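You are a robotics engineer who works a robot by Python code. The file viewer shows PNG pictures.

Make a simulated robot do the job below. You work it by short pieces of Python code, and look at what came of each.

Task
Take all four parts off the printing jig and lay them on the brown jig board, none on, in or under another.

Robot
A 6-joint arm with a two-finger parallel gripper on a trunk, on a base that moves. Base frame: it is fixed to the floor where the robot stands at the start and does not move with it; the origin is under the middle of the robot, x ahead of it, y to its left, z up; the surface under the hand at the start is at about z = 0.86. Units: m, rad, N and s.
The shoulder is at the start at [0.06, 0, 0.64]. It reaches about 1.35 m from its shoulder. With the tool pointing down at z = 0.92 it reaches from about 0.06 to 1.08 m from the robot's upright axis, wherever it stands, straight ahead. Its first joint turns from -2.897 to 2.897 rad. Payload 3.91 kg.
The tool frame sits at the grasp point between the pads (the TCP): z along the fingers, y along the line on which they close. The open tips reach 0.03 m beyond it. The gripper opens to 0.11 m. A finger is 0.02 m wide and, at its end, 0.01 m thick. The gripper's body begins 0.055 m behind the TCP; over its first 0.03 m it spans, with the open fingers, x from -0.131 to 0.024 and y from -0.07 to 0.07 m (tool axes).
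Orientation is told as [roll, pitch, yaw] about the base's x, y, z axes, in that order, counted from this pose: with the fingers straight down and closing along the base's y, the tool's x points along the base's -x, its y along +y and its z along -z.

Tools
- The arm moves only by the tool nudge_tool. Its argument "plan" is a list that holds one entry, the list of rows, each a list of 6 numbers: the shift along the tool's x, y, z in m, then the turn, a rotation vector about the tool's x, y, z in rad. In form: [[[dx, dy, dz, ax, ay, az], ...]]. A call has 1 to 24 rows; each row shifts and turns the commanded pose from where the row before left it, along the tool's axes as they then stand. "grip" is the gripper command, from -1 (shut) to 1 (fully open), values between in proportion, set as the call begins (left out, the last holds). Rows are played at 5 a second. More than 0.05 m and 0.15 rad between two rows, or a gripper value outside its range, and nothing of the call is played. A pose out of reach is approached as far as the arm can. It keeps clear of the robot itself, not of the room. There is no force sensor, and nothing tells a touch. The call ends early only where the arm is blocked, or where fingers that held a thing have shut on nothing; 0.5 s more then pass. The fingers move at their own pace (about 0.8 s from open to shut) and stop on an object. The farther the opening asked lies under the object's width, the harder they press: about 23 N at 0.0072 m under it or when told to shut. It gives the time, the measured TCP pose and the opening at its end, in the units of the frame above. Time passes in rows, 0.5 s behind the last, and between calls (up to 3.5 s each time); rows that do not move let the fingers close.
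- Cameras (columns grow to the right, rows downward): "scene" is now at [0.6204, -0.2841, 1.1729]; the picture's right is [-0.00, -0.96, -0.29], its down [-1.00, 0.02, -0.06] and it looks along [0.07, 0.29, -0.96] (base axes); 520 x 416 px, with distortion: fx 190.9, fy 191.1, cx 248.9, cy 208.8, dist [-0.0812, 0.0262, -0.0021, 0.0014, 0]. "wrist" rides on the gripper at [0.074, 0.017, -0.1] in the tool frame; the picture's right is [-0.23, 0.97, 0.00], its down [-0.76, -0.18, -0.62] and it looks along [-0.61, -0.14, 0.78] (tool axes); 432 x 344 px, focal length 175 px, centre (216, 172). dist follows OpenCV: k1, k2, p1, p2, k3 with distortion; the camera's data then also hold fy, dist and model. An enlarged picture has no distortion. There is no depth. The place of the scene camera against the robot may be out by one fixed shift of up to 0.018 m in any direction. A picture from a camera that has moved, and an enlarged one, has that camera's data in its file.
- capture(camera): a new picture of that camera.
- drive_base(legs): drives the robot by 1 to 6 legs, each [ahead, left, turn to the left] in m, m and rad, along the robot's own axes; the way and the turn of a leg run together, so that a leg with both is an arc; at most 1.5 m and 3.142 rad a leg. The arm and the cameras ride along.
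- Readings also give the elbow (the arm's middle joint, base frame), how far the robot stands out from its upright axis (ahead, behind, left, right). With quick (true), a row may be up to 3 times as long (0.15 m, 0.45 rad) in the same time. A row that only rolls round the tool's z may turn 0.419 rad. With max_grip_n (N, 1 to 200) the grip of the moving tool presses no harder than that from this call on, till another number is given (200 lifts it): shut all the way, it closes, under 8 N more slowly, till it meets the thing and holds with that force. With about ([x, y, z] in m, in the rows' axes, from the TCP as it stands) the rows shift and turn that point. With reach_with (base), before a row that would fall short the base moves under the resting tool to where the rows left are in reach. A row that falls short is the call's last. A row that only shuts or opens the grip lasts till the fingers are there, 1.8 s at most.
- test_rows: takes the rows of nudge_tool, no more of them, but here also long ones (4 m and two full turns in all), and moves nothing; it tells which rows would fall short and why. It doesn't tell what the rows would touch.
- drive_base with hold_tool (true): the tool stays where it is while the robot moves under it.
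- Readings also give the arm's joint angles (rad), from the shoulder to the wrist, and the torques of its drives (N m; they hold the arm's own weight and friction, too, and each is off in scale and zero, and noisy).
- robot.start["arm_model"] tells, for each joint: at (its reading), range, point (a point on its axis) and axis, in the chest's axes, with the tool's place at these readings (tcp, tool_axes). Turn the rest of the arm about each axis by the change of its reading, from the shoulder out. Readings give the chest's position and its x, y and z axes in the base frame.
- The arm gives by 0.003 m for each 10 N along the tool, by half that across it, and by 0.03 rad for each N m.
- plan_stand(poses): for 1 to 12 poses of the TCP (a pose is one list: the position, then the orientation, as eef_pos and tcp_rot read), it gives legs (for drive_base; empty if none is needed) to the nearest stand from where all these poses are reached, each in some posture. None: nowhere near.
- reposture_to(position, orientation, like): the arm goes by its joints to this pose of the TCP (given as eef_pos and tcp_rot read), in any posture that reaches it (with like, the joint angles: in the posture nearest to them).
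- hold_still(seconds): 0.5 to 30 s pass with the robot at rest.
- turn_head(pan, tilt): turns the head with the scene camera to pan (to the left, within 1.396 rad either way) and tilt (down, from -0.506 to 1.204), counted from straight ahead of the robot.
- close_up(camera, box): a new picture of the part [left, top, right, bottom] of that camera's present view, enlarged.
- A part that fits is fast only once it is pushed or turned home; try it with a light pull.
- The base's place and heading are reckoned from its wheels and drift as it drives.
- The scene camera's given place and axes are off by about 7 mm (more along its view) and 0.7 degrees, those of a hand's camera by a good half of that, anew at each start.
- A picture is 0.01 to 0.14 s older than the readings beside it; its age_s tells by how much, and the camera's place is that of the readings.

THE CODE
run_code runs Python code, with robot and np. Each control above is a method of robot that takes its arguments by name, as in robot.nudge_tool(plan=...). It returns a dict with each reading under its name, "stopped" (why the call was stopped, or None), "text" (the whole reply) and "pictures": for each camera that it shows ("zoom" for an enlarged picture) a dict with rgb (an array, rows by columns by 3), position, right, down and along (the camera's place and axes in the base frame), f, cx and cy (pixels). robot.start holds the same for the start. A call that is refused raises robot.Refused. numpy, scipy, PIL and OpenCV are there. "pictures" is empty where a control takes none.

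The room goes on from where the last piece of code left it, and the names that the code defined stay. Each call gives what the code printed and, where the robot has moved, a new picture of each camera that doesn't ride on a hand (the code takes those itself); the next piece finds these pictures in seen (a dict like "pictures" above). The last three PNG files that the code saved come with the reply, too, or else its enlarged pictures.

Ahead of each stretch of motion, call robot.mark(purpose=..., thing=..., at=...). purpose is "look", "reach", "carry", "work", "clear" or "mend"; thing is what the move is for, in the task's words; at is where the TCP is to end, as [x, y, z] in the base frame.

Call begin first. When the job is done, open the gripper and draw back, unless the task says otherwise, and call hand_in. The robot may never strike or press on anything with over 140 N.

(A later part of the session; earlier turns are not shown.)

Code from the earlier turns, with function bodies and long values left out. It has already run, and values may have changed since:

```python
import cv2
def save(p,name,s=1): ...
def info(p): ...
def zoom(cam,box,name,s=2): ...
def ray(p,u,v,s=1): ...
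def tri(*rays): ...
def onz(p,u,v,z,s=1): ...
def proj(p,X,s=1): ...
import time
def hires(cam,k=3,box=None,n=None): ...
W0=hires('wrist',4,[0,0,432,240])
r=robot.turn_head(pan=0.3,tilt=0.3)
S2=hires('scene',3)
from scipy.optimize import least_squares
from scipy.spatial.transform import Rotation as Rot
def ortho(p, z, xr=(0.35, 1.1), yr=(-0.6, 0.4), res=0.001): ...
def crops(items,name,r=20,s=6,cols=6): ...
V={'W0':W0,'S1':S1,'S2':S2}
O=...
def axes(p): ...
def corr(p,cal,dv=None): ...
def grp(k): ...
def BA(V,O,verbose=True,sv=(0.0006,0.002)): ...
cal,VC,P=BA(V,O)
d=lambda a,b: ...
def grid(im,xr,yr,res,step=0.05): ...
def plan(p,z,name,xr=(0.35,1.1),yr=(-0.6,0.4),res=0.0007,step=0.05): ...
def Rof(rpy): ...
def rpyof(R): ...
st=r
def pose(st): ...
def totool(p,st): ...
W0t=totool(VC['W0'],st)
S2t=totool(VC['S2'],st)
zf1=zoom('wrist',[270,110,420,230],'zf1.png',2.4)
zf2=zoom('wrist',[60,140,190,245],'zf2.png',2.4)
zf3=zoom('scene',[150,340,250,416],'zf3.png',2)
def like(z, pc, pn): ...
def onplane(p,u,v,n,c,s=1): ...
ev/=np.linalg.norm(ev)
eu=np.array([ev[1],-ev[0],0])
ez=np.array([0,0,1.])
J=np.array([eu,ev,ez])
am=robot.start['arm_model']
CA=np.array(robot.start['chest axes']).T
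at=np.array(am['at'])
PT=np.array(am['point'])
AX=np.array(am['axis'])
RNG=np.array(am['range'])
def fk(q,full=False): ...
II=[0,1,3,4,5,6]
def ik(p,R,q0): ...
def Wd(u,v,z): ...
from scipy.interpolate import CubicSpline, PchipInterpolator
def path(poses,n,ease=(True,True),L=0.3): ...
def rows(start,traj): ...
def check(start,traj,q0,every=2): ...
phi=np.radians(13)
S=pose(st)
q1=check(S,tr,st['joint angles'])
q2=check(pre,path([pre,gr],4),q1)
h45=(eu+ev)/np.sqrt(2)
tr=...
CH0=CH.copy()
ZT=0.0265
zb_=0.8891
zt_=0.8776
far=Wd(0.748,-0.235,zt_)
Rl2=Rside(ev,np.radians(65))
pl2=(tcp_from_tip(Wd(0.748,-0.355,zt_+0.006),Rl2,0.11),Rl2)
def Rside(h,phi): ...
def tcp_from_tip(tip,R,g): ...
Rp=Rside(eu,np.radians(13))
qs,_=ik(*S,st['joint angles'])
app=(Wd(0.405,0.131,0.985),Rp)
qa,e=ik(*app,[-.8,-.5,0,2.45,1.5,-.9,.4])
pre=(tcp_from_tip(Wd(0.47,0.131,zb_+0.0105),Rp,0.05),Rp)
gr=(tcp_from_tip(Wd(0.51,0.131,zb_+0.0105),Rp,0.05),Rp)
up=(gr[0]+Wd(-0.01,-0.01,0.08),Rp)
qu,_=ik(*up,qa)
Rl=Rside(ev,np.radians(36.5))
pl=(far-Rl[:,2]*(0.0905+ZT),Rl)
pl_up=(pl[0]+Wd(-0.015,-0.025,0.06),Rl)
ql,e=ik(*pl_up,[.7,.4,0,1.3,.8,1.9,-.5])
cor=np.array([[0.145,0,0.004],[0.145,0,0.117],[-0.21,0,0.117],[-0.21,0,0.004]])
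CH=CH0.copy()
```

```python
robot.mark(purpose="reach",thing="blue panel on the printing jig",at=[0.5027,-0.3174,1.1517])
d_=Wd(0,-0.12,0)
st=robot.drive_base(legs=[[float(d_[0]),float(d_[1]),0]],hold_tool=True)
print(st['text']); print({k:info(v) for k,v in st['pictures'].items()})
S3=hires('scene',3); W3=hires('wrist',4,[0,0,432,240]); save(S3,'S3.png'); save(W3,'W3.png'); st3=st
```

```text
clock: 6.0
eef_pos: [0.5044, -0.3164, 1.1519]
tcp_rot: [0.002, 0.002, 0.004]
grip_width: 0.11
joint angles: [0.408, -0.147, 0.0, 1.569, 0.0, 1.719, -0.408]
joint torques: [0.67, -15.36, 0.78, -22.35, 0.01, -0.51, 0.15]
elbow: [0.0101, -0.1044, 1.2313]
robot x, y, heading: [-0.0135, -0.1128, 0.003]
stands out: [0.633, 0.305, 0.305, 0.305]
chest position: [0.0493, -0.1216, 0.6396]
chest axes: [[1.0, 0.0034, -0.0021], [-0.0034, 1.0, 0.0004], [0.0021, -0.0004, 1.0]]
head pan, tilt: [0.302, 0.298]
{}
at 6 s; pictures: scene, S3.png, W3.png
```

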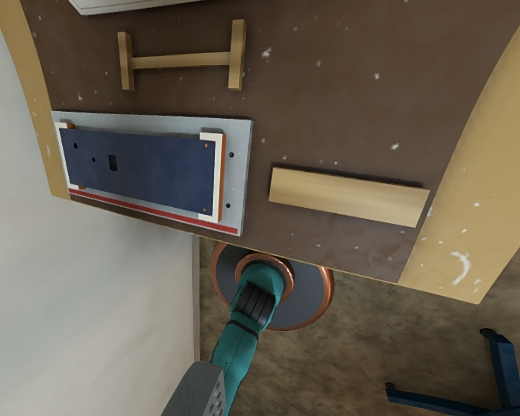

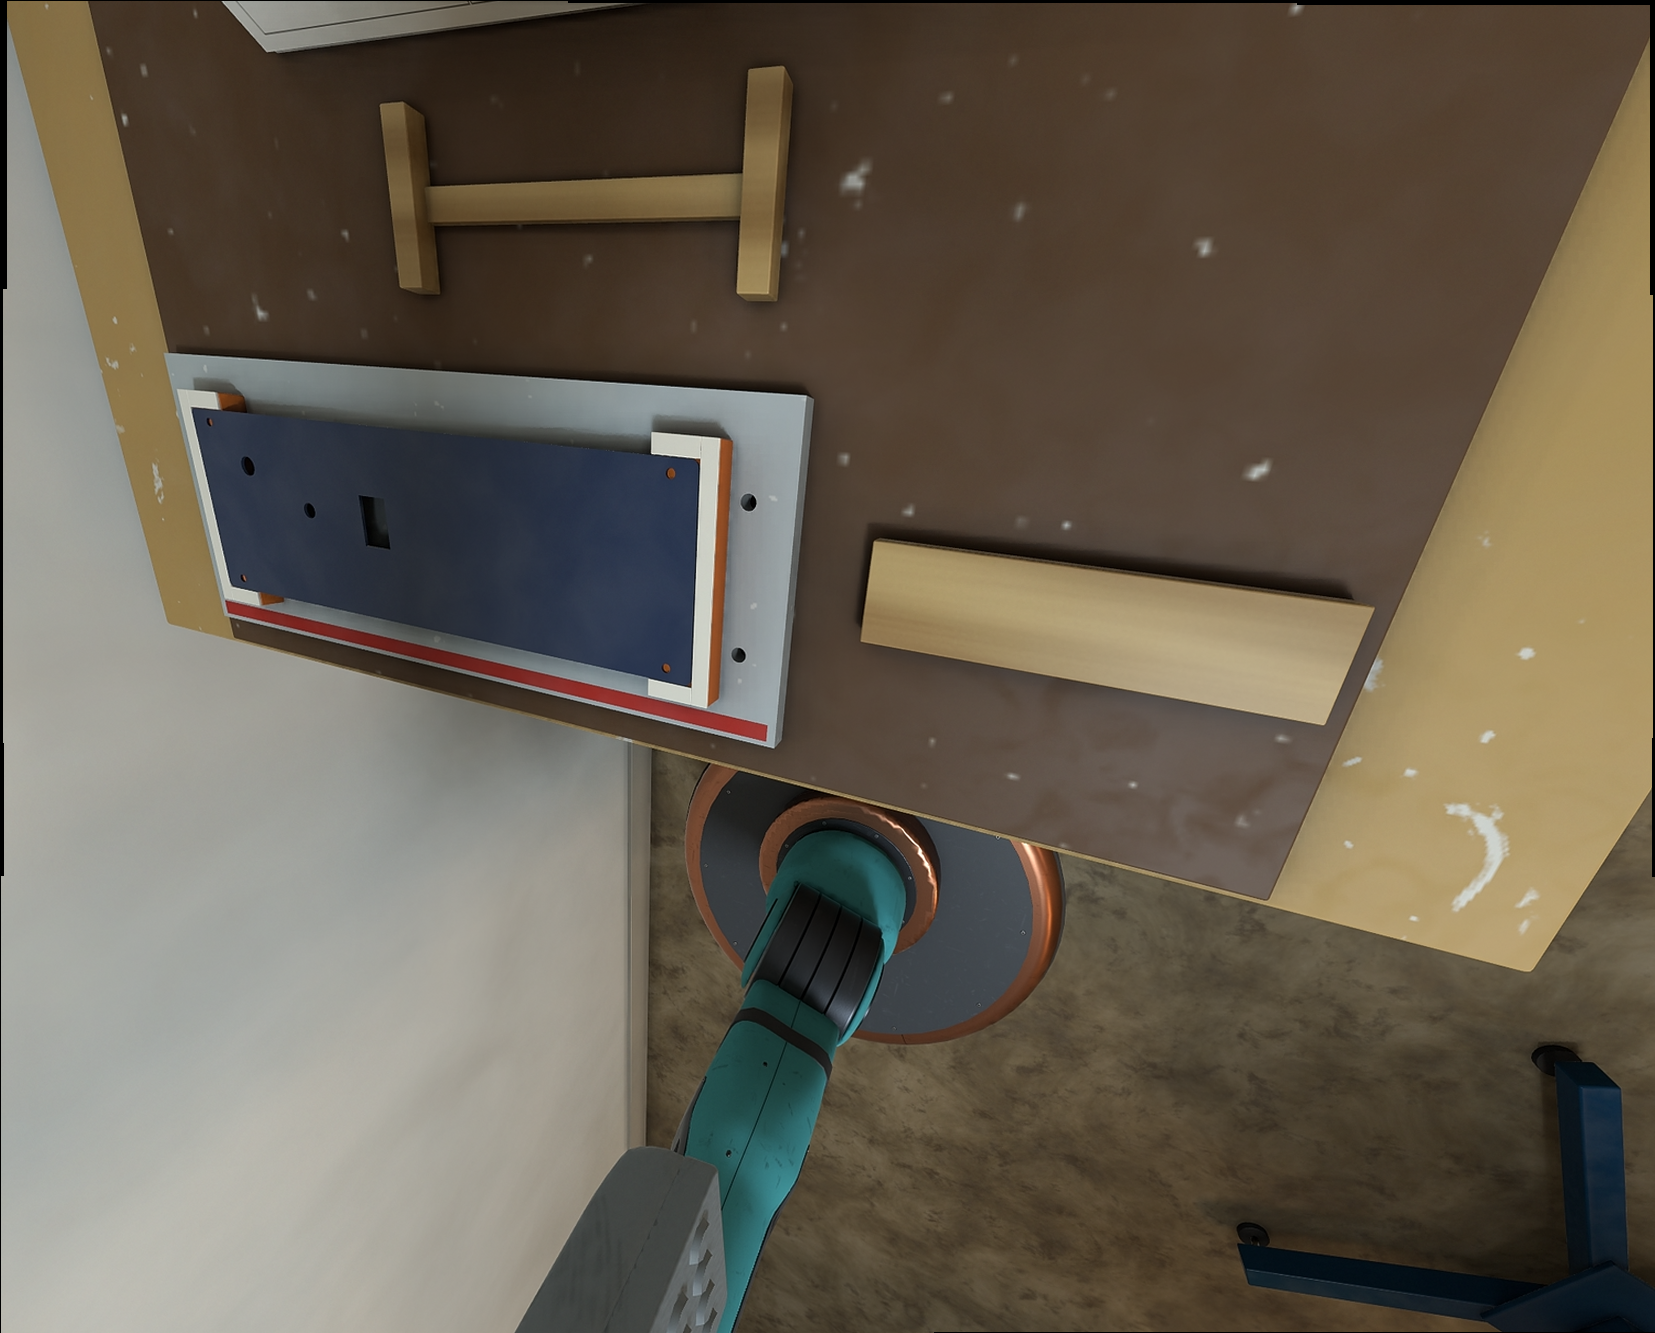

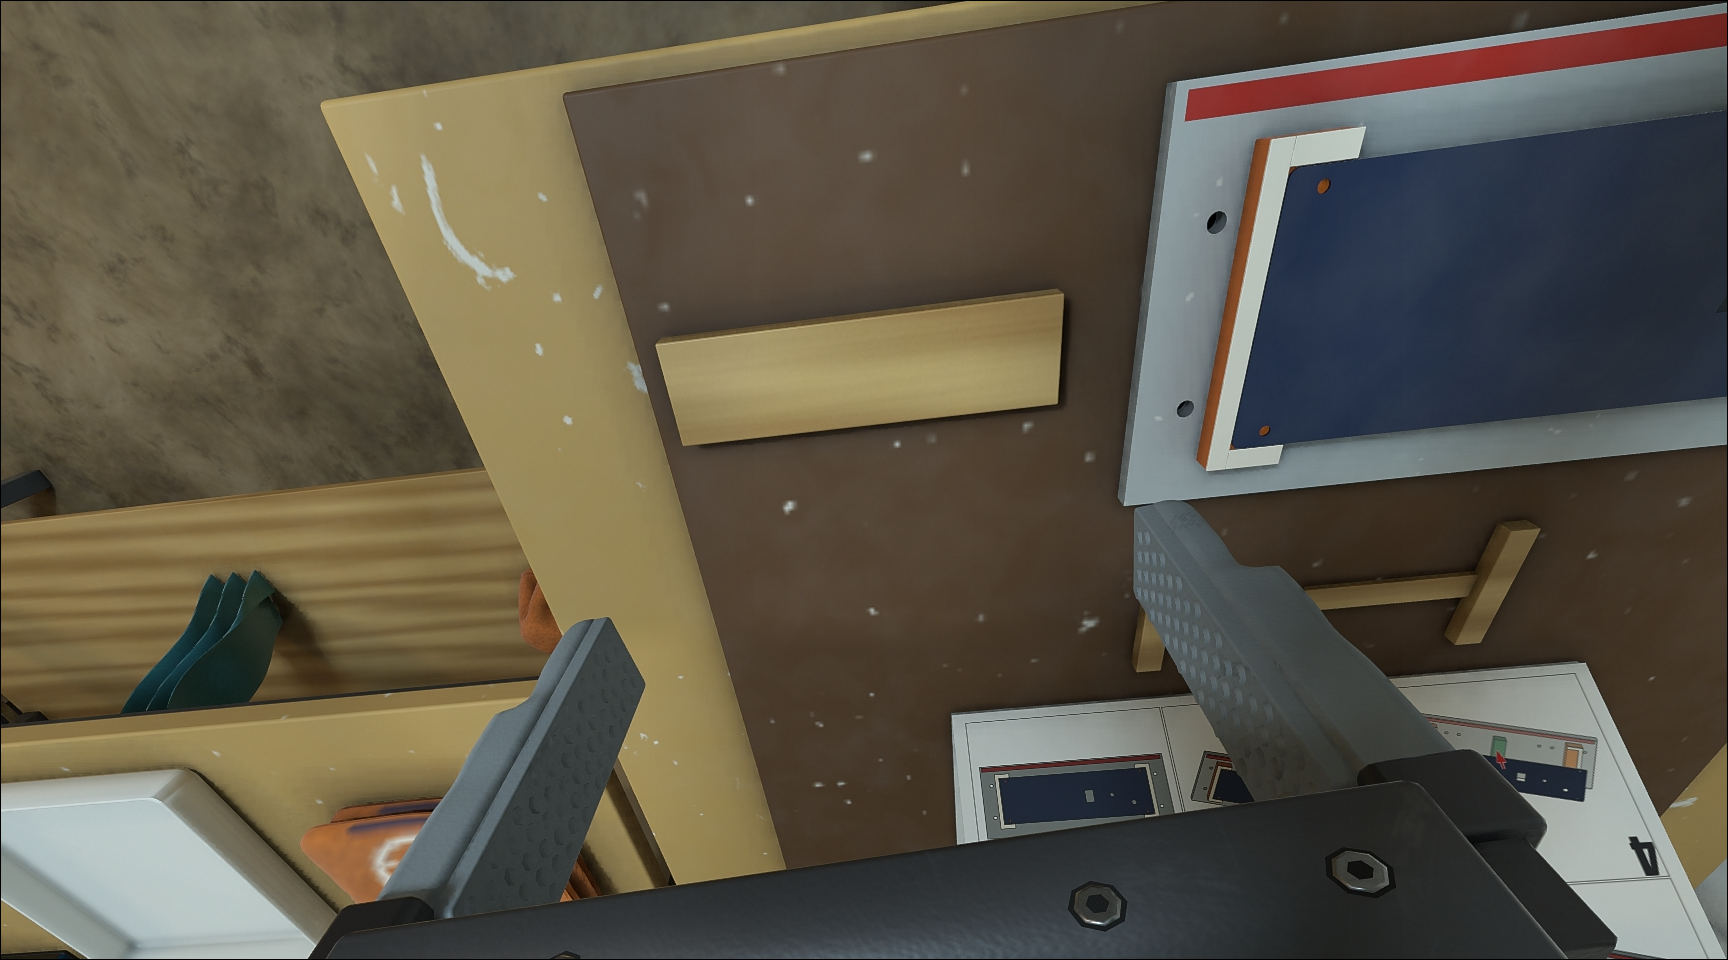

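```python
CH=np.array(st['chest position']); CA=np.array(st['chest axes']).T
S=pose(st); qs=np.array(st['joint angles']); print(fk(qs)[0]-S[0], Rot.from_matrix(fk(qs)[1]@S[1].T).as_rotvec())
def ikpos(p,w,q0):
    def mk(x): return np.array([x[0],x[1],0,x[2],*w])
    s=least_squares(lambda x:fk(mk(x))[0]-p,np.array(q0)[[0,1,3]]); return mk(s.x)
def prof(n,ease=(True,True)):
    w=np.ones(n); m=max(1,min(4,n//3))
    for i in range(m):
        if ease[0]: w[i]=min(w[i],(i+0.6)/(m+0.6))
        if ease[1]: w[-1-i]=min(w[-1-i],(i+0.6)/(m+0.6))
    return np.clip(np.cumsum(w)/w.sum(),0,1)
def wpath(ts,ps,ws,t,q0):
    pp=PchipInterpolator(ts,np.array(ps))(t); ww=PchipInterpolator(ts,np.array(ws))(t); out=[];Q=[];q=q0
    for p,w in zip(pp,ww):
        q=ikpos(p,w,q); out.append(fk(q)); Q.append(q)
    return out,np.array(Q)
app=(Wd(0.415,0.131,0.965),Rp); qa,e=ik(*app,qa); print(qa,e)
qm=ikpos(Wd(0.475,0.0,1.08),qs[4:]+0.2*(qa[4:]-qs[4:]),qs); mid=fk(qm); print(qm,J@mid[1])
def attool(pt,T):
    q=dict(pt); q['position']=T[0]+T[1]@pt['position']
    for k in['right','down','along']: q[k]=T[1]@pt[k]
    return q
for nm,c_ in [('w',W0t),('s',S2t)]:
    q=attool(c_,mid); print(nm,{k:proj(q,P[k]).round().tolist() for k in ['ph_rf','ph_rb','ph_lf','ph_lb','bc_rf','sheet_l','t8']})
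tr1=path([S,mid],11); check(S,tr1,qs,3)
tr2,Q=wpath([0,0.5,1],[mid[0],Wd(0.43,0.095,1.03),app[0]],[qm[4:],(qm[4:]+qa[4:])/2,qa[4:]],prof(20),qm)
rw=rows(mid,tr2); print(np.linalg.norm(rw[:,:3],axis=1).max(),np.linalg.norm(rw[:,3:],axis=1).max())
for (p,R),q in zip(tr2,Q): print(J@p,(J@R[:,2]).round(2),q.round(2))
print(robot.test_rows(plan=[rows(S,[mid]+tr2).tolist()])['text'])
```

```text
[-0.0032  0.0016  0.0036] [-0.0029 -0.0028 -0.0006]
[-0.894  -0.4743  0.      2.4589  1.5682 -0.9705  0.3494] 2.0307937167632867e-12
[-0.0171 -0.4255  0.      1.9727  0.3136  1.1811 -0.2565] [[-0.8595 -0.3637  0.3593]
 [-0.2446  0.9097  0.3356]
 [-0.4489  0.2005 -0.8708]]
w {'ph_rf': [466.0, 245.0], 'ph_rb': [544.0, 493.0], 'ph_lf': [1311.0, 242.0], 'ph_lb': [1183.0, 430.0], 'bc_rf': [123.0, 35.0], 'sheet_l': [961.0, 617.0], 't8': [947.0, 548.0]}
s {'ph_rf': [1561.0, 1139.0], 'ph_rb': [1767.0, 764.0], 'ph_lf': [666.0, 632.0], 'ph_lb': [750.0, 462.0], 'bc_rf': [1839.0, 1504.0], 'sheet_l': [1048.0, 165.0], 't8': [1040.0, 328.0]}
max step 0.0358 0.073
2 uvz [ 0.5261 -0.2128  1.1394] q [ 0.36 -0.2   1.65  0.07  1.64 -0.39] wrist [ 0.51 -0.22  1.34] elb [-0.02 -0.1   1.23] 
5 uvz [ 0.5019 -0.112   1.1113] q [ 0.21 -0.32  1.81  0.21  1.45 -0.33] wrist [ 0.46 -0.15  1.31] elb [-0.09 -0.09  1.22] 
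8 uvz [ 0.4799 -0.0205  1.0857] q [ 0.03 -0.41  1.95  0.3   1.24 -0.27] wrist [ 0.41 -0.08  1.27] elb [-0.15 -0.12  1.2 ] 
10 uvz [0.475 0.    1.08 ] q [-0.02 -0.43  1.97  0.31  1.18 -0.26] wrist [ 0.4  -0.07  1.26] elb [-0.15 -0.12  1.2 ] 
0.01689615893043095 0.14529653687079006
[0.474  0.0021 1.0793] [ 0.37  0.35 -0.86] [-0.02 -0.43  0.    1.98  0.32  1.16 -0.25]
[0.4714 0.0075 1.0774] [ 0.4   0.37 -0.84] [-0.02 -0.45  0.    2.01  0.35  1.12 -0.24]
[0.4672 0.0163 1.0742] [ 0.46  0.41 -0.79] [-0.03 -0.48  0.    2.04  0.4   1.04 -0.22]
[0.4615 0.028  1.0696] [ 0.52  0.45 -0.73] [-0.05 -0.51  0.    2.1   0.46  0.93 -0.19]
[0.4547 0.0422 1.0636] [ 0.59  0.49 -0.64] [-0.08 -0.55  0.    2.16  0.54  0.79 -0.15]
[0.4483 0.0554 1.0573] [ 0.65  0.52 -0.55] [-0.12 -0.58  0.    2.22  0.62  0.66 -0.11]
[0.4426 0.0675 1.0508] [ 0.7   0.54 -0.46] [-0.17 -0.61  0.    2.28  0.7   0.52 -0.07]
[0.4376 0.0782 1.0441] [ 0.75  0.55 -0.38] [-0.23 -0.63  0.    2.33  0.78  0.38 -0.03]
[0.4333 0.0874 1.0371] [ 0.78  0.54 -0.31] [-0.29 -0.64  0.    2.37  0.86  0.24  0.01]
[0.43  0.095 1.03 ] [ 0.82  0.52 -0.25] [-0.36 -0.65  0.    2.41  0.94  0.11  0.05]
[0.4272 0.1016 1.0226] [ 0.85  0.48 -0.21] [-0.43 -0.64  0.    2.44  1.02 -0.03  0.09]
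[0.4244 0.1079 1.015 ] [ 0.88  0.44 -0.17] [-0.51 -0.64  0.    2.46  1.1  -0.17  0.12]
[0.4219 0.1138 1.007 ] [ 0.9   0.4  -0.16] [-0.58 -0.62  0.    2.48  1.18 -0.31  0.16]
[0.4196 0.1192 0.9988] [ 0.93  0.34 -0.15] [-0.66 -0.61  0.    2.49  1.26 -0.44  0.2 ]
[0.4177 0.1237 0.9903] [ 0.95  0.27 -0.16] [-0.73 -0.58  0.    2.49  1.34 -0.58  0.24]
[0.4162 0.1273 0.9815] [ 0.97  0.19 -0.18] [-0.8  -0.55  0.    2.49  1.42 -0.72  0.28]
[0.4155 0.1294 0.9745] [ 0.97  0.11 -0.2 ] [-0.84 -0.52  0.    2.48  1.48 -0.83  0.31]
[0.4151 0.1305 0.9694] [ 0.98  0.05 -0.21] [-0.87 -0.5   0.    2.47  1.53 -0.9   0.33]
[0.415  0.1309 0.9662] [ 0.98  0.02 -0.22] [-0.89 -0.48  0.    2.46  1.56 -0.95  0.34]
[0.415 0.131 0.965] [ 0.97  0.   -0.22] [-0.89 -0.47  0.    2.46  1.57 -0.97  0.35]
would fall short: row 12, 13, 14, 15, 16, 17, 18, 19, 20, 21 (row 12: the arm can't take that pose from this posture; short by 0.004 m and 0.052 rad; another posture of the arm reaches the last pose; with reach_with the robot looks for a place from which the rows are in reach)
at 6 s; pictures: scene
```

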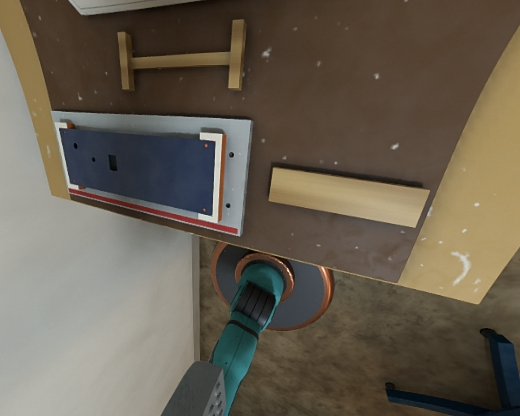

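```python
def T(tr,S_=None): return robot.test_rows(plan=[rows(S_ or S,tr).tolist()])['text'][:260]
print(T([mid]+tr2[:10]+tr2[11:]))
print(T([mid]+tr2[:9]+tr2[12:]))
for n in (17,18,19,21,22):
    t2,Q=wpath([0,0.5,1],[mid[0],Wd(0.43,0.095,1.03),app[0]],[qm[4:],(qm[4:]+qa[4:])/2,qa[4:]],prof(n),qm)
    print(n,Q[:,5][np.abs(Q[:,5])<0.2].round(2),T([mid]+t2))
print('direct',T([mid,app]))
```

```text
would fall short: row 12, 13, 14, 15, 16, 17, 18, 19, 20 (row 12: the arm can't take that pose from this posture; short by 0.015 m and 0.175 rad; another posture of the arm reaches the last pose; with reach_with the robot looks for a place from which the rows 
would fall short: row 11, 12, 13, 14, 15, 16, 17, 18 (row 11: the arm can't take that pose from this posture; short by 0.025 m and 0.297 rad; another posture of the arm reaches the last pose; with reach_with the robot looks for a place from which the rows are 
17 [ 0.19  0.02 -0.15] every row is in reach
18 [ 0.11 -0.05] every row is in reach
19 [ 0.18  0.03 -0.11] would fall short: row 12, 13, 14, 15, 16, 17, 18, 19, 20 (row 12: the arm can't take that pose from this posture; short by 0.01 m and 0.122 rad; another posture of the arm reaches the last pose; with reach_with the robot looks for a place from which the rows a
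21 [ 0.17  0.04 -0.09] would fall short: row 13, 14, 15, 16, 17, 18 (row 13: the arm can't take that pose from this posture; short by 0.008 m and 0.105 rad; another posture of the arm reaches the last pose; with reach_with the robot looks for a place from which the rows are in reach
22 [ 0.11 -0.02 -0.14] would fall short: row 14, 15, 16, 17, 18, 19 (row 14: the arm can't take that pose from this posture; short by 0.011 m and 0.122 rad; another posture of the arm reaches the last pose; with reach_with the robot looks for a place from which the rows are in reach
direct would fall short: row 2 (row 2: joint 6 at its end (1 is at the shoulder); short by 0.032 m and 0.314 rad; another posture of the arm reaches the last pose; with reach_with the robot looks for a place from which the rows are in reach)
at 6 s; pictures: scene
```

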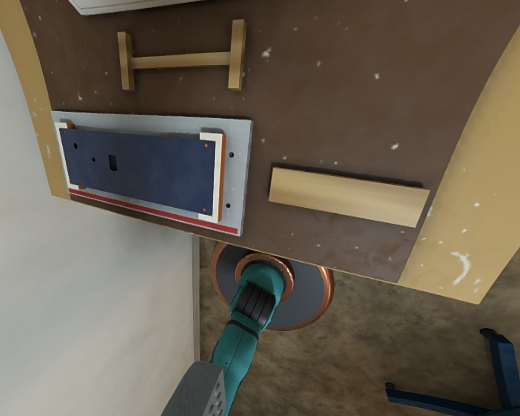

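```python
def gcmd(g): return float(np.clip(-1+2*g/0.11,-1,1))
def play(traj,grip=None,start=None,**kw):
    global st,cmd
    rw=rows(start or cmd,traj)
    if grip is not None: kw['grip']=grip
    st=robot.nudge_tool(plan=[rw.tolist()],**kw); cmd=traj[-1]
    p,R=pose(st); print('stopped',st['stopped'],'| uvz',J@p,'err',J@(p-cmd[0]),J@Rot.from_matrix(R@cmd[1].T).as_rotvec(),'g',st['grip_width'],'q',st['joint angles'],'tq',st['joint torques'],'t',st['clock'])
    return st
def ortho_R(R): return Rot.from_matrix(R).as_matrix()
mid=(mid[0],ortho_R(mid[1])); cmd=S
robot.mark(purpose="reach",thing="blue panel on the printing jig",at=gr[0].tolist())
play(path([S,mid],10),grip=gcmd(0.05))
st4=st; S4=hires('scene',3); W4=hires('wrist',4,[0,0,432,240]); save(S4,'S4.png'); save(W4,'W4.png')
```

```text
stopped None | uvz [ 0.474  -0.0009  1.0811] err [-0.001  -0.0009  0.0011] [-0.0004  0.0005  0.0003] g 0.05 q [-0.017, -0.428, 0.0, 1.97, 0.311, 1.187, -0.257] tq [0.97, 0.61, 0.55, -23.45, 0.45, -1.06, 0.23] t 9.3
at 9 s; pictures: scene, S4.png, W4.png
```

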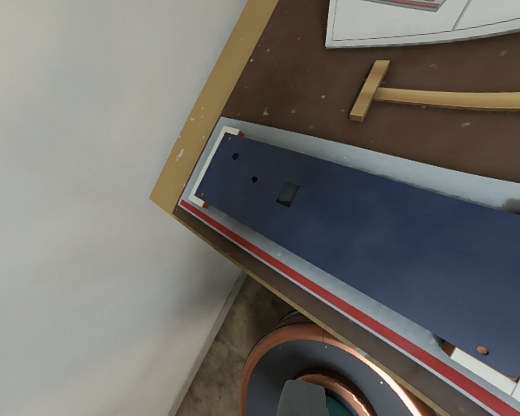

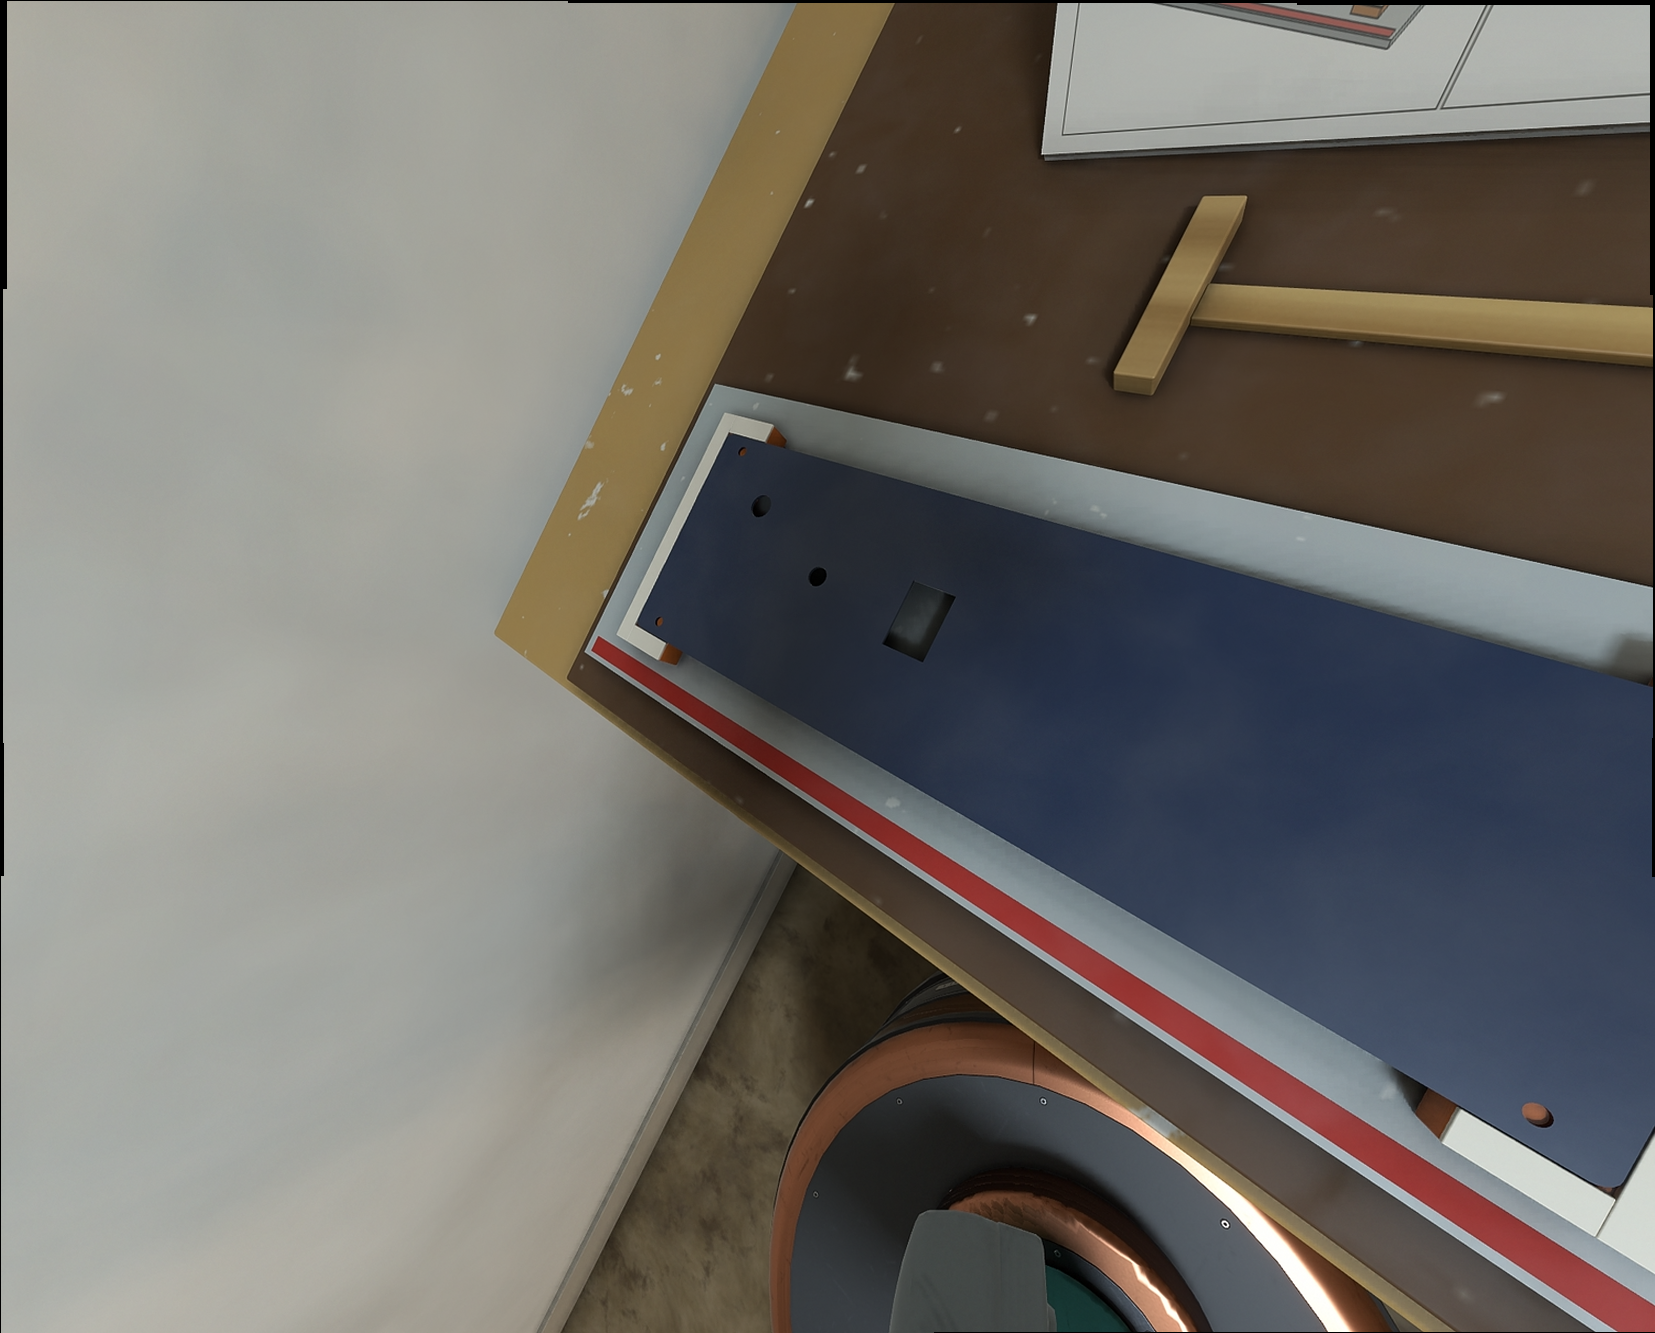

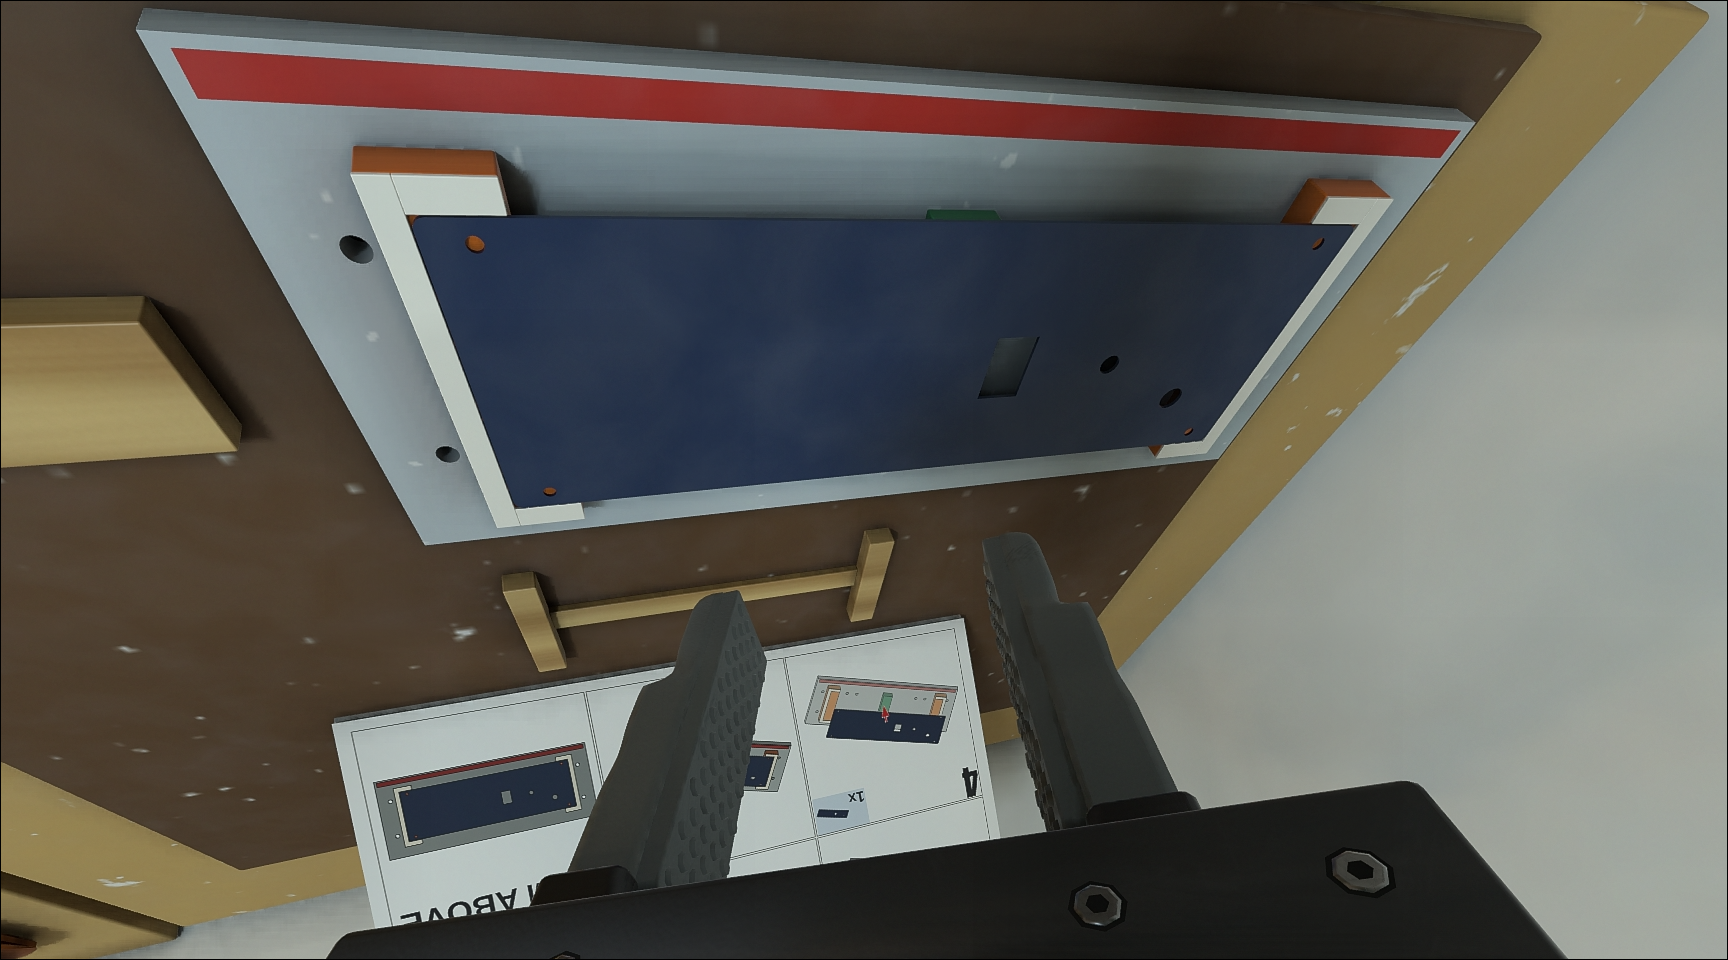

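```python
def track(pa,pb,uv):
    ga=cv2.cvtColor(pa['rgb'],cv2.COLOR_RGB2GRAY); gb=cv2.cvtColor(pb['rgb'],cv2.COLOR_RGB2GRAY)
    t=cv2.getRectSubPix(ga,(25,25),tuple(map(float,uv))).astype(np.float32); s_=cv2.getRectSubPix(gb,(49,49),tuple(map(float,uv))).astype(np.float32)
    m=cv2.matchTemplate(s_,t,cv2.TM_CCOEFF_NORMED); m=cv2.resize(m,None,fx=9,fy=9,interpolation=cv2.INTER_CUBIC); j=np.unravel_index(m.argmax(),m.shape)
    return (uv[0]+(j[1]-4)/9-12,uv[1]+(j[0]-4)/9-12)
V.update(W3=W3,S3=S3,W4=W4,S4=S4)
O['ph_h1']={'S2':(245.7,467.3),'S1':(379.3,1109.3)}; O['ph_h2']={'S2':(307.3,511.5),'S1':(410,1174.5)}
O['bc_lb']={'S2':(163,355),'S1':(373,979.5)}; O['n_lob']={'S2':(175.5,391.5),'S1':(364.5,1021)}; O['n_lof']={}; O['bc_lf']={}; O['n_lif']={'S2':(260,606.5)}
O['bc_spot']={'S2':(435,639.3)}; O['t13']={'S2':(122.5,122),'S1':(441,814.7)}; O['t14']={'S2':(584,260),'S1':(739,939)}
for k,d in O.items():
    if 'W0' in d: d['W3']=track(W0,W3,d['W0'])
    if 'S2' in d: d['S3']=track(S2,S3,d['S2'])
new={'W4':{'ph_rf':(475,243.7),'ph_rb':(549.7,492),'ph_lf':(1318,243),'ph_lb':(1188.5,431.5),'bh_rf':(356,249.3),'bh_rb':(447.5,454),'bc_rf':(136,30),'bc_rb':(425,545),'n_of':(351,173),'n_ob':(497.5,528),'n_if':(498.5,175.5),'n_ib':(584,518),
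'ph_h1':(1170.5,398),'ph_h2':(1109.3,364.3),'bc_lb':(1217,459),'n_lob':(1206,453),'n_lof':(1392,198.5),'bc_lf':(1475,122.5),'n_lif':(1327,197),'bc_spot':(1009,160),'t1':(353.5,488.5),'t3':(127,649),'t7':(309,640.5),'t8':(951,548),'t9':(200,717.5),'t11':(213.5,792),'t13':(1123.5,573),'t14':(724,537),'wood_lb':(237,450),'wood_lf':(139,322),'sheet_r':(332,724),'sheet_l':(963,618)},
'S4':{'ph_rf':(1537.7,1115),'ph_lf':(659.3,621.7),'ph_lb':(742.5,452),'n_if':(1440,1141),'ph_h1':(761,506),'ph_h2':(817.5,576.5),'bc_lb':(715.5,384),'n_lob':(724.5,413),'n_lof':(617,634.5),'bc_lf':(584.5,651.5),'n_lif':(659.5,660),'bc_spot':(892.5,802.5),'t8':(1030.5,318.5),'t13':(809,202.7),'t14':(1491,399),'sheet_l':(1041.5,155)}}
for n,d in new.items():
    for k,uv in d.items(): O[k][n]=uv
crops([(k+' '+n,V[n],*uv) for n,d in new.items() for k,uv in d.items()],'c1.png',r=14,s=6,cols=8)
st0=r
POSE={'W0':('a',st0),'S2':('a',st0),'S1':('h',st0),'W3':('3',st3),'S3':('3',st3),'W4':('4',st4),'S4':('4',st4)}
def z2m(z,m,u,v,s): 
    o,d=ray(z,u,v,s); return tuple(proj(m,o+d))
FT=[('W0',-1,1,0.11,z2m(zf1,W0,96,262,2.4)),('W0',1,1,0.11,z2m(zf1,W0,97,120,2.4)),('W0',-1,-1,0.11,z2m(zf2,W0,803,243,2.4)),('W0',1,-1,0.11,z2m(zf2,W0,734,113,2.4)),
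    ('S2',-1,1,0.11,z2m(zf3,S2,762,315,2)),('S2',1,1,0.11,z2m(zf3,S2,791,725,2)),('W4',1,-1,0.05,(739.5,592)),('W4',-1,-1,0.05,(767,660))]
def BA(V,O,verbose=True,show=None):
    keys=[k for k in O if len(O[k])>1]; vn=list(V); pn=sorted({POSE[n][0] for n in vn})
    X0=np.array([tri(*[ray(V[n],*uv) for n,uv in O[k].items()])[0] for k in keys])
    N0=19+6*len(pn)
    def unpack(x):
        return {'scene':x[:7],'wrist':x[7:14],'shift':x[14:17],'ft':x[17:19]},dict(zip(pn,x[19:N0].reshape(-1,6))),x[N0:].reshape(-1,3)
    def view(n,cal,dv):
        q=corr(V[n],cal)
        if dv is None: return q
        e=dv[POSE[n][0]]; t=np.array(POSE[n][1]['eef_pos']); R=Rot.from_rotvec(e[3:]).as_matrix()
        q['position']=t+e[:3]+R@(q['position']-t)
        for k in['right','down','along']: q[k]=R@q[k]
        return q
    idx={n:[i for i,k in enumerate(keys) if n in O[k]] for n in vn}
    uvs={n:np.array([O[keys[i]][n] for i in idx[n]],float) for n in vn}
    G={}
    for i,k in enumerate(keys):
        if grp(k): G.setdefault(grp(k),[]).append(i)
    def res(x,det=False):
        cal,dv,X=unpack(x); out=[];D={}
        for n in vn:
            q=view(n,cal,dv); c=(X[idx[n]]-q['position'])@axes(q)
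            e=np.c_[q['cx']+q['f']*c[:,0]/c[:,2],q['cy']+q['f']*c[:,1]/c[:,2]]-uvs[n]; D[n]=e; out.append(e.ravel()/0.6)
        F=[]
        for n,sx,sy,g,uv in FT:
            t,R=pose(POSE[n][1]); F.append(proj(view(n,cal,None),t+R@np.array([sx*(0.0094+cal['ft'][1]),sy*(g/2+0.0002),0.027+cal['ft'][0]]))-uv)
        if det: return D,np.array(F)
        out.append(np.ravel(F)/2.0); out.append(cal['ft']/np.array([0.003,0.0004]))
        out.append(cal['scene']/np.array([.008,.008,.01,.01,.01,.01,.003])); out.append(cal['wrist']/np.array([.0025,.0025,.004,.005,.005,.005,.003])); out.append(cal['shift']/0.008)
        for k in pn:
            sg={'a':[.004,.004,.001,.002,.002,.006],'h':[.006]*3+[.006]*3}.get(k,[.0006]*3+[.0015]*3); out.append(dv[k]/np.array(sg))
        for g,ii in G.items(): out.append((X[ii,2]-X[ii,2].mean())/0.0002)
        return np.concatenate(out)
    s=least_squares(res,np.r_[np.zeros(N0),X0.ravel()],loss='soft_l1',f_scale=2,x_scale=0.001,max_nfev=25)
    cal,dv,X=unpack(s.x); C=np.linalg.pinv(s.jac.T@s.jac); sd=np.sqrt(np.diag(C))[N0:].reshape(-1,3)
    D,F=res(s.x,True)
    print(cal); print(dv); print('finger res',F.round(1).tolist())
    for n in vn: print(n,'rms',np.sqrt((D[n]**2).mean()).round(2),[(keys[idx[n][i]],D[n][i].round(1)) for i in range(len(idx[n])) if np.abs(D[n][i]).max()>1.5])
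    for k,x,e in zip(keys,X,sd):
        if show is None or k in show: print(k,J@x,e)
    return cal,{n:view(n,cal,dv) for n in vn},dict(zip(keys,X)),dv
t=time.time(); cal,VC,P,dv=BA(V,O); print(time.time()-t)
```

```text
{'scene': array([ 0.0034,  0.003 ,  0.0024,  0.0082, -0.0163,  0.0093,  0.0014]), 'wrist': array([-0.0018, -0.001 , -0.0022,  0.0017, -0.0009, -0.0015, -0.0006]), 'shift': array([-0.0005,  0.0023, -0.0075]), 'ft': array([-0.0009, -0.    ])}
{'3': array([-0.    ,  0.0003, -0.0005, -0.0004,  0.    ,  0.0005]), '4': array([-0.    , -0.0003,  0.0005,  0.0014,  0.0007, -0.0005]), 'a': array([ 0.0007, -0.0004, -0.0001, -0.0009, -0.0003,  0.0006]), 'h': array([ 0.    , -0.0007,  0.0004,  0.0002, -0.0017, -0.0016])}
finger res [[-2.4, -0.5], [-2.7, 0.4], [0.5, 2.0], [-0.5, 2.0], [-0.8, 0.6], [0.4, 0.1], [2.3, -4.3], [2.2, -1.5]]
W0 rms 0.5 []
S1 rms 0.42 []
S2 rms 0.42 [('wood_rf', array([-1.5,  0.5]))]
W3 rms 0.48 []
S3 rms 0.41 []
W4 rms 4.87 [('t11', array([ 9.8, -2.1])), ('t14', array([-21.2,  31. ]))]
S4 rms 0.26 []
ph_rf [ 0.4956 -0.0649  0.9026] [0.0007 0.0006 0.0018]
ph_rb [ 0.5953 -0.065   0.9026] [0.0008 0.0006 0.0018]
bh_rf [ 0.5055 -0.0998  0.8874] [0.0007 0.0006 0.0018]
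bh_rb [ 0.5851 -0.0998  0.8873] [0.0007 0.0006 0.0018]
bc_rf [ 0.456  -0.1248  0.8873] [0.0006 0.0006 0.0018]
bc_rb [ 0.635  -0.1245  0.8873] [0.0008 0.0006 0.0018]
n_of [ 0.4778 -0.0898  0.9021] [0.0006 0.0006 0.0018]
n_ob [ 0.613  -0.0898  0.9021] [0.0008 0.0006 0.0018]
n_if [ 0.4777 -0.0539  0.9021] [0.0007 0.0006 0.0018]
n_ib [ 0.613  -0.054   0.9022] [0.0008 0.0006 0.0018]
ph_lb [0.5951 0.2642 0.9026] [0.0013 0.0015 0.0018]
ph_lf [0.4955 0.2645 0.9026] [0.0012 0.0015 0.0018]
wood_lb [ 0.5747 -0.1649  0.8889] [0.0007 0.0006 0.0018]
wood_lf [ 0.5257 -0.165   0.8888] [0.0006 0.0006 0.0018]
wood_rb [ 0.5744 -0.3582  0.8888] [0.0008 0.0008 0.0018]
wood_rf [ 0.5257 -0.3586  0.8888] [0.0008 0.0008 0.0018]
sheet_r [ 0.7839 -0.2243  0.8795] [0.0012 0.0008 0.0019]
sheet_l [0.7842 0.1944 0.8801] [0.0016 0.0013 0.0018]
t1 [ 0.6097 -0.1427  0.8752] [0.0008 0.0006 0.0018]
t2 [ 0.62   -0.3112  0.8751] [0.0008 0.0008 0.0018]
t3 [ 0.6957 -0.2709  0.8751] [0.0009 0.0008 0.0018]
t4 [ 0.4656 -0.2499  0.8752] [0.0007 0.0007 0.0018]
t5 [ 0.4753 -0.3031  0.8751] [0.0007 0.0007 0.0018]
t6 [ 0.591  -0.2469  0.8752] [0.0007 0.0006 0.0018]
t7 [ 0.7081 -0.2027  0.8751] [0.0009 0.0007 0.0018]
t8 [0.7037 0.1624 0.8752] [0.0014 0.0012 0.0018]
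t9 [ 0.763  -0.2787  0.8751] [0.0011 0.0009 0.0018]
t10 [ 0.5123 -0.3533  0.8751] [0.0008 0.0008 0.0018]
t11 [ 0.8489 -0.312   0.8753] [0.0013 0.0011 0.0018]
t12 [ 0.5894 -0.1769  0.8752] [0.0007 0.0006 0.0018]
ph_h1 [0.5714 0.2365 0.9027] [0.0012 0.0014 0.0018]
ph_h2 [0.5494 0.1875 0.9027] [0.0011 0.0012 0.0018]
bc_lb [0.6351 0.3232 0.8872] [0.0015 0.0017 0.0018]
n_lob [0.6128 0.2892 0.9022] [0.0014 0.0016 0.0018]
n_lof [0.4778 0.2892 0.9021] [0.0012 0.0017 0.0018]
bc_lf [0.4557 0.3247 0.8873] [0.0013 0.0018 0.0018]
n_lif [0.4779 0.253  0.902 ] [0.0012 0.0015 0.0018]
bc_spot [0.4756 0.1134 0.8873] [0.0009 0.001  0.0018]
t13 [0.7651 0.3332 0.8752] [0.0019 0.0018 0.0018]
t14 [0.6911 0.0004 0.875 ] [0.0011 0.0007 0.0018]
1.577631950378418
at 9 s; pictures: c1.png
```

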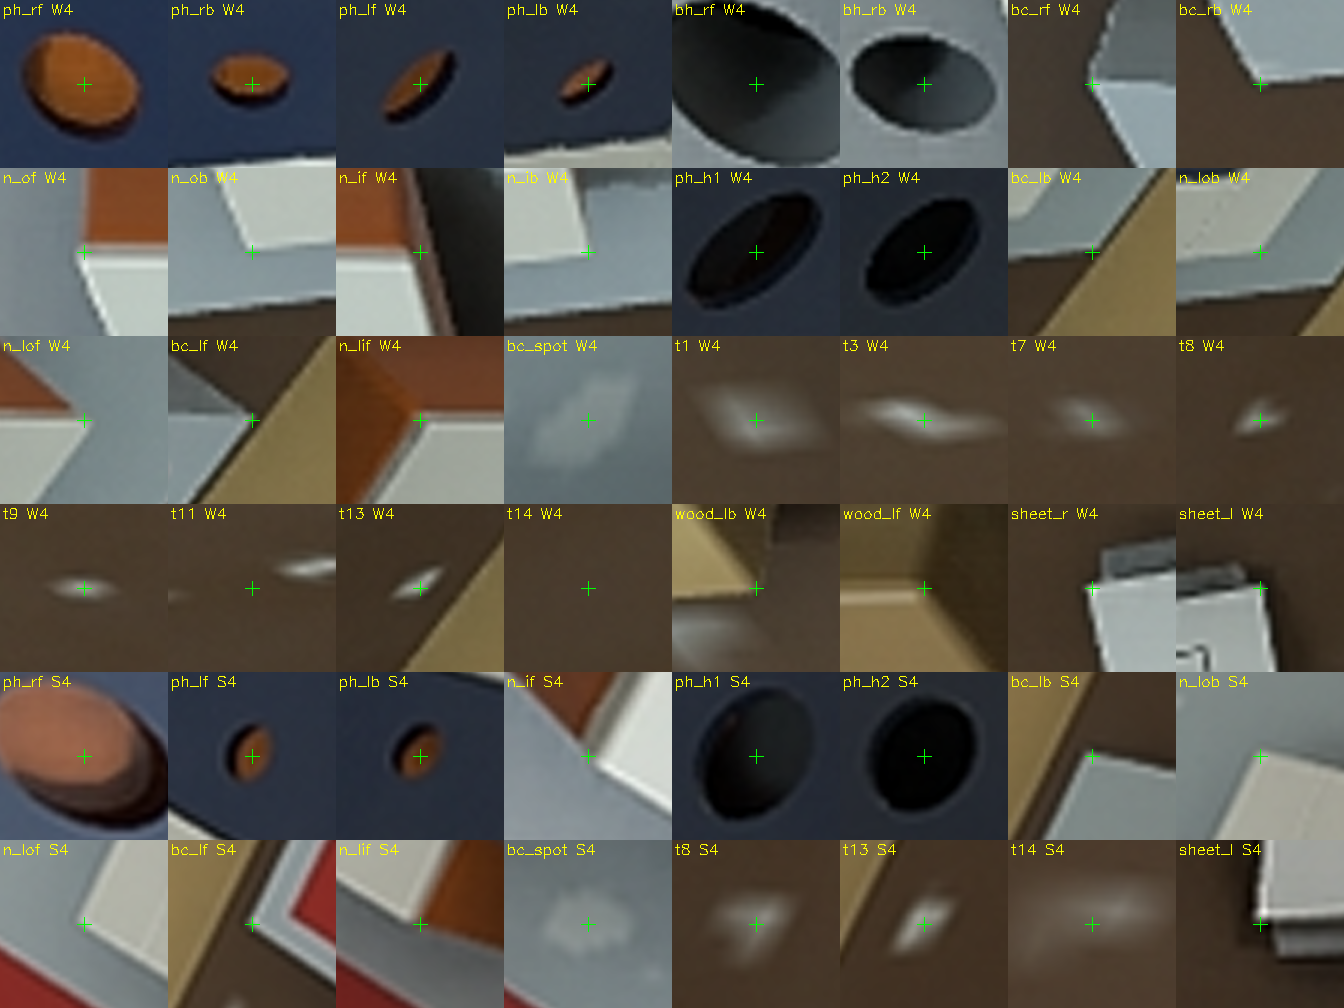

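```python
del O['t11']['W4'], O['t14']['W4']
cal,VC,P,dv=BA(V,O,show=['ph_rf','bc_rf','t1'])
app=(Wd(0.42,0.133,0.955),Rp); qa,e=ik(*app,qa); q4=np.array(st['joint angles']); print(qa)
ok=True
for t in np.linspace(0,1,9):
    p,R=fk(q4+(qa-q4)*t); print(round(t,2),J@p,(J@R[:,2]).round(2)); ok&=p[2]>0.95 and (J@p)[0]<0.62
assert ok
robot.mark(purpose="reach",thing="blue panel on the printing jig",at=gr[0].tolist())
st=robot.reposture_to(position=app[0].tolist(),orientation=rpyof(Rp).tolist(),like=qa.tolist()); cmd=app
print(st['text']); p,R=pose(st); print(J@(p-cmd[0]),J@Rot.from_matrix(R@cmd[1].T).as_rotvec())
st5=st; S5=hires('scene',3); W5=hires('wrist',4,[0,0,432,240]); save(S5,'S5.png'); save(W5,'W5.png')
```

```text
{'scene': array([ 0.003 ,  0.0032,  0.0022,  0.0084, -0.0156,  0.0091,  0.0016]), 'wrist': array([-0.0017, -0.0009, -0.0023,  0.0013, -0.0012, -0.0021, -0.0006]), 'shift': array([-0.0005,  0.002 , -0.0077]), 'ft': array([-0.0011, -0.    ])}
{'3': array([ 0.    ,  0.0003, -0.0004, -0.0003,  0.0002,  0.0005]), '4': array([-0.    , -0.0003,  0.0004,  0.0011,  0.0003, -0.0006]), 'a': array([ 0.0007, -0.0004, -0.    , -0.0008, -0.0001,  0.0006]), 'h': array([ 0.0003, -0.0008,  0.0005,  0.0005, -0.0012, -0.0008])}
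finger res [[-2.5, -0.4], [-2.7, 0.6], [0.4, 1.8], [-0.6, 1.9], [-0.9, 0.5], [0.3, 0.1], [2.2, -4.4], [2.1, -1.6]]
W0 rms 0.51 []
S1 rms 0.4 []
S2 rms 0.42 [('wood_rf', array([-1.5,  0.5]))]
W3 rms 0.48 []
S3 rms 0.4 []
W4 rms 0.32 []
S4 rms 0.27 []
ph_rf [ 0.4956 -0.0651  0.9028] [0.0007 0.0006 0.0017]
bc_rf [ 0.4561 -0.125   0.8875] [0.0006 0.0006 0.0018]
t1 [ 0.6097 -0.1428  0.8755] [0.0008 0.0006 0.0018]
[-0.8832 -0.4574  0.      2.4687  1.5452 -0.961   0.382 ]
0.0 [ 0.4732 -0.0006  1.0822] [ 0.36  0.33 -0.87]
0.12 [0.4925 0.067  1.0788] [ 0.48  0.49 -0.73]
0.25 [0.5011 0.1227 1.08  ] [ 0.58  0.59 -0.56]
0.38 [0.5022 0.1624 1.0802] [ 0.67  0.62 -0.4 ]
0.5 [0.4979 0.1851 1.074 ] [ 0.76  0.59 -0.27]
0.62 [0.4889 0.1917 1.058 ] [ 0.85  0.5  -0.19]
0.75 [0.474  0.1839 1.0312] [ 0.92  0.36 -0.16]
0.88 [0.4515 0.1637 0.9954] [ 0.96  0.19 -0.18]
1.0 [0.42  0.133 0.955] [ 0.97  0.   -0.22]
clock: 13.4
eef_pos: [0.4321, 0.0838, 0.9555]
tcp_rot: [1.346, 0.003, -1.681]
grip_width: 0.05
joint angles: [-0.885, -0.461, 0.0, 2.47, 1.539, -0.962, 0.386]
joint torques: [1.6, 3.47, 0.77, -22.25, -0.94, -0.77, 0.13]
elbow: [-0.0894, -0.2939, 1.1911]
robot x, y, heading: [-0.0135, -0.1127, 0.003]
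stands out: [0.483, 0.305, 0.316, 0.305]
chest position: [0.0493, -0.1201, 0.6388]
chest axes: [[1.0, 0.0034, -0.0009], [-0.0034, 1.0, 0.0002], [0.0009, -0.0002, 1.0]]
head pan, tilt: [0.302, 0.298]
[-0.0001 -0.0011  0.0005] [ 0.003  -0.0021  0.0026]
at 13 s; pictures: scene, S5.png, W5.png
```

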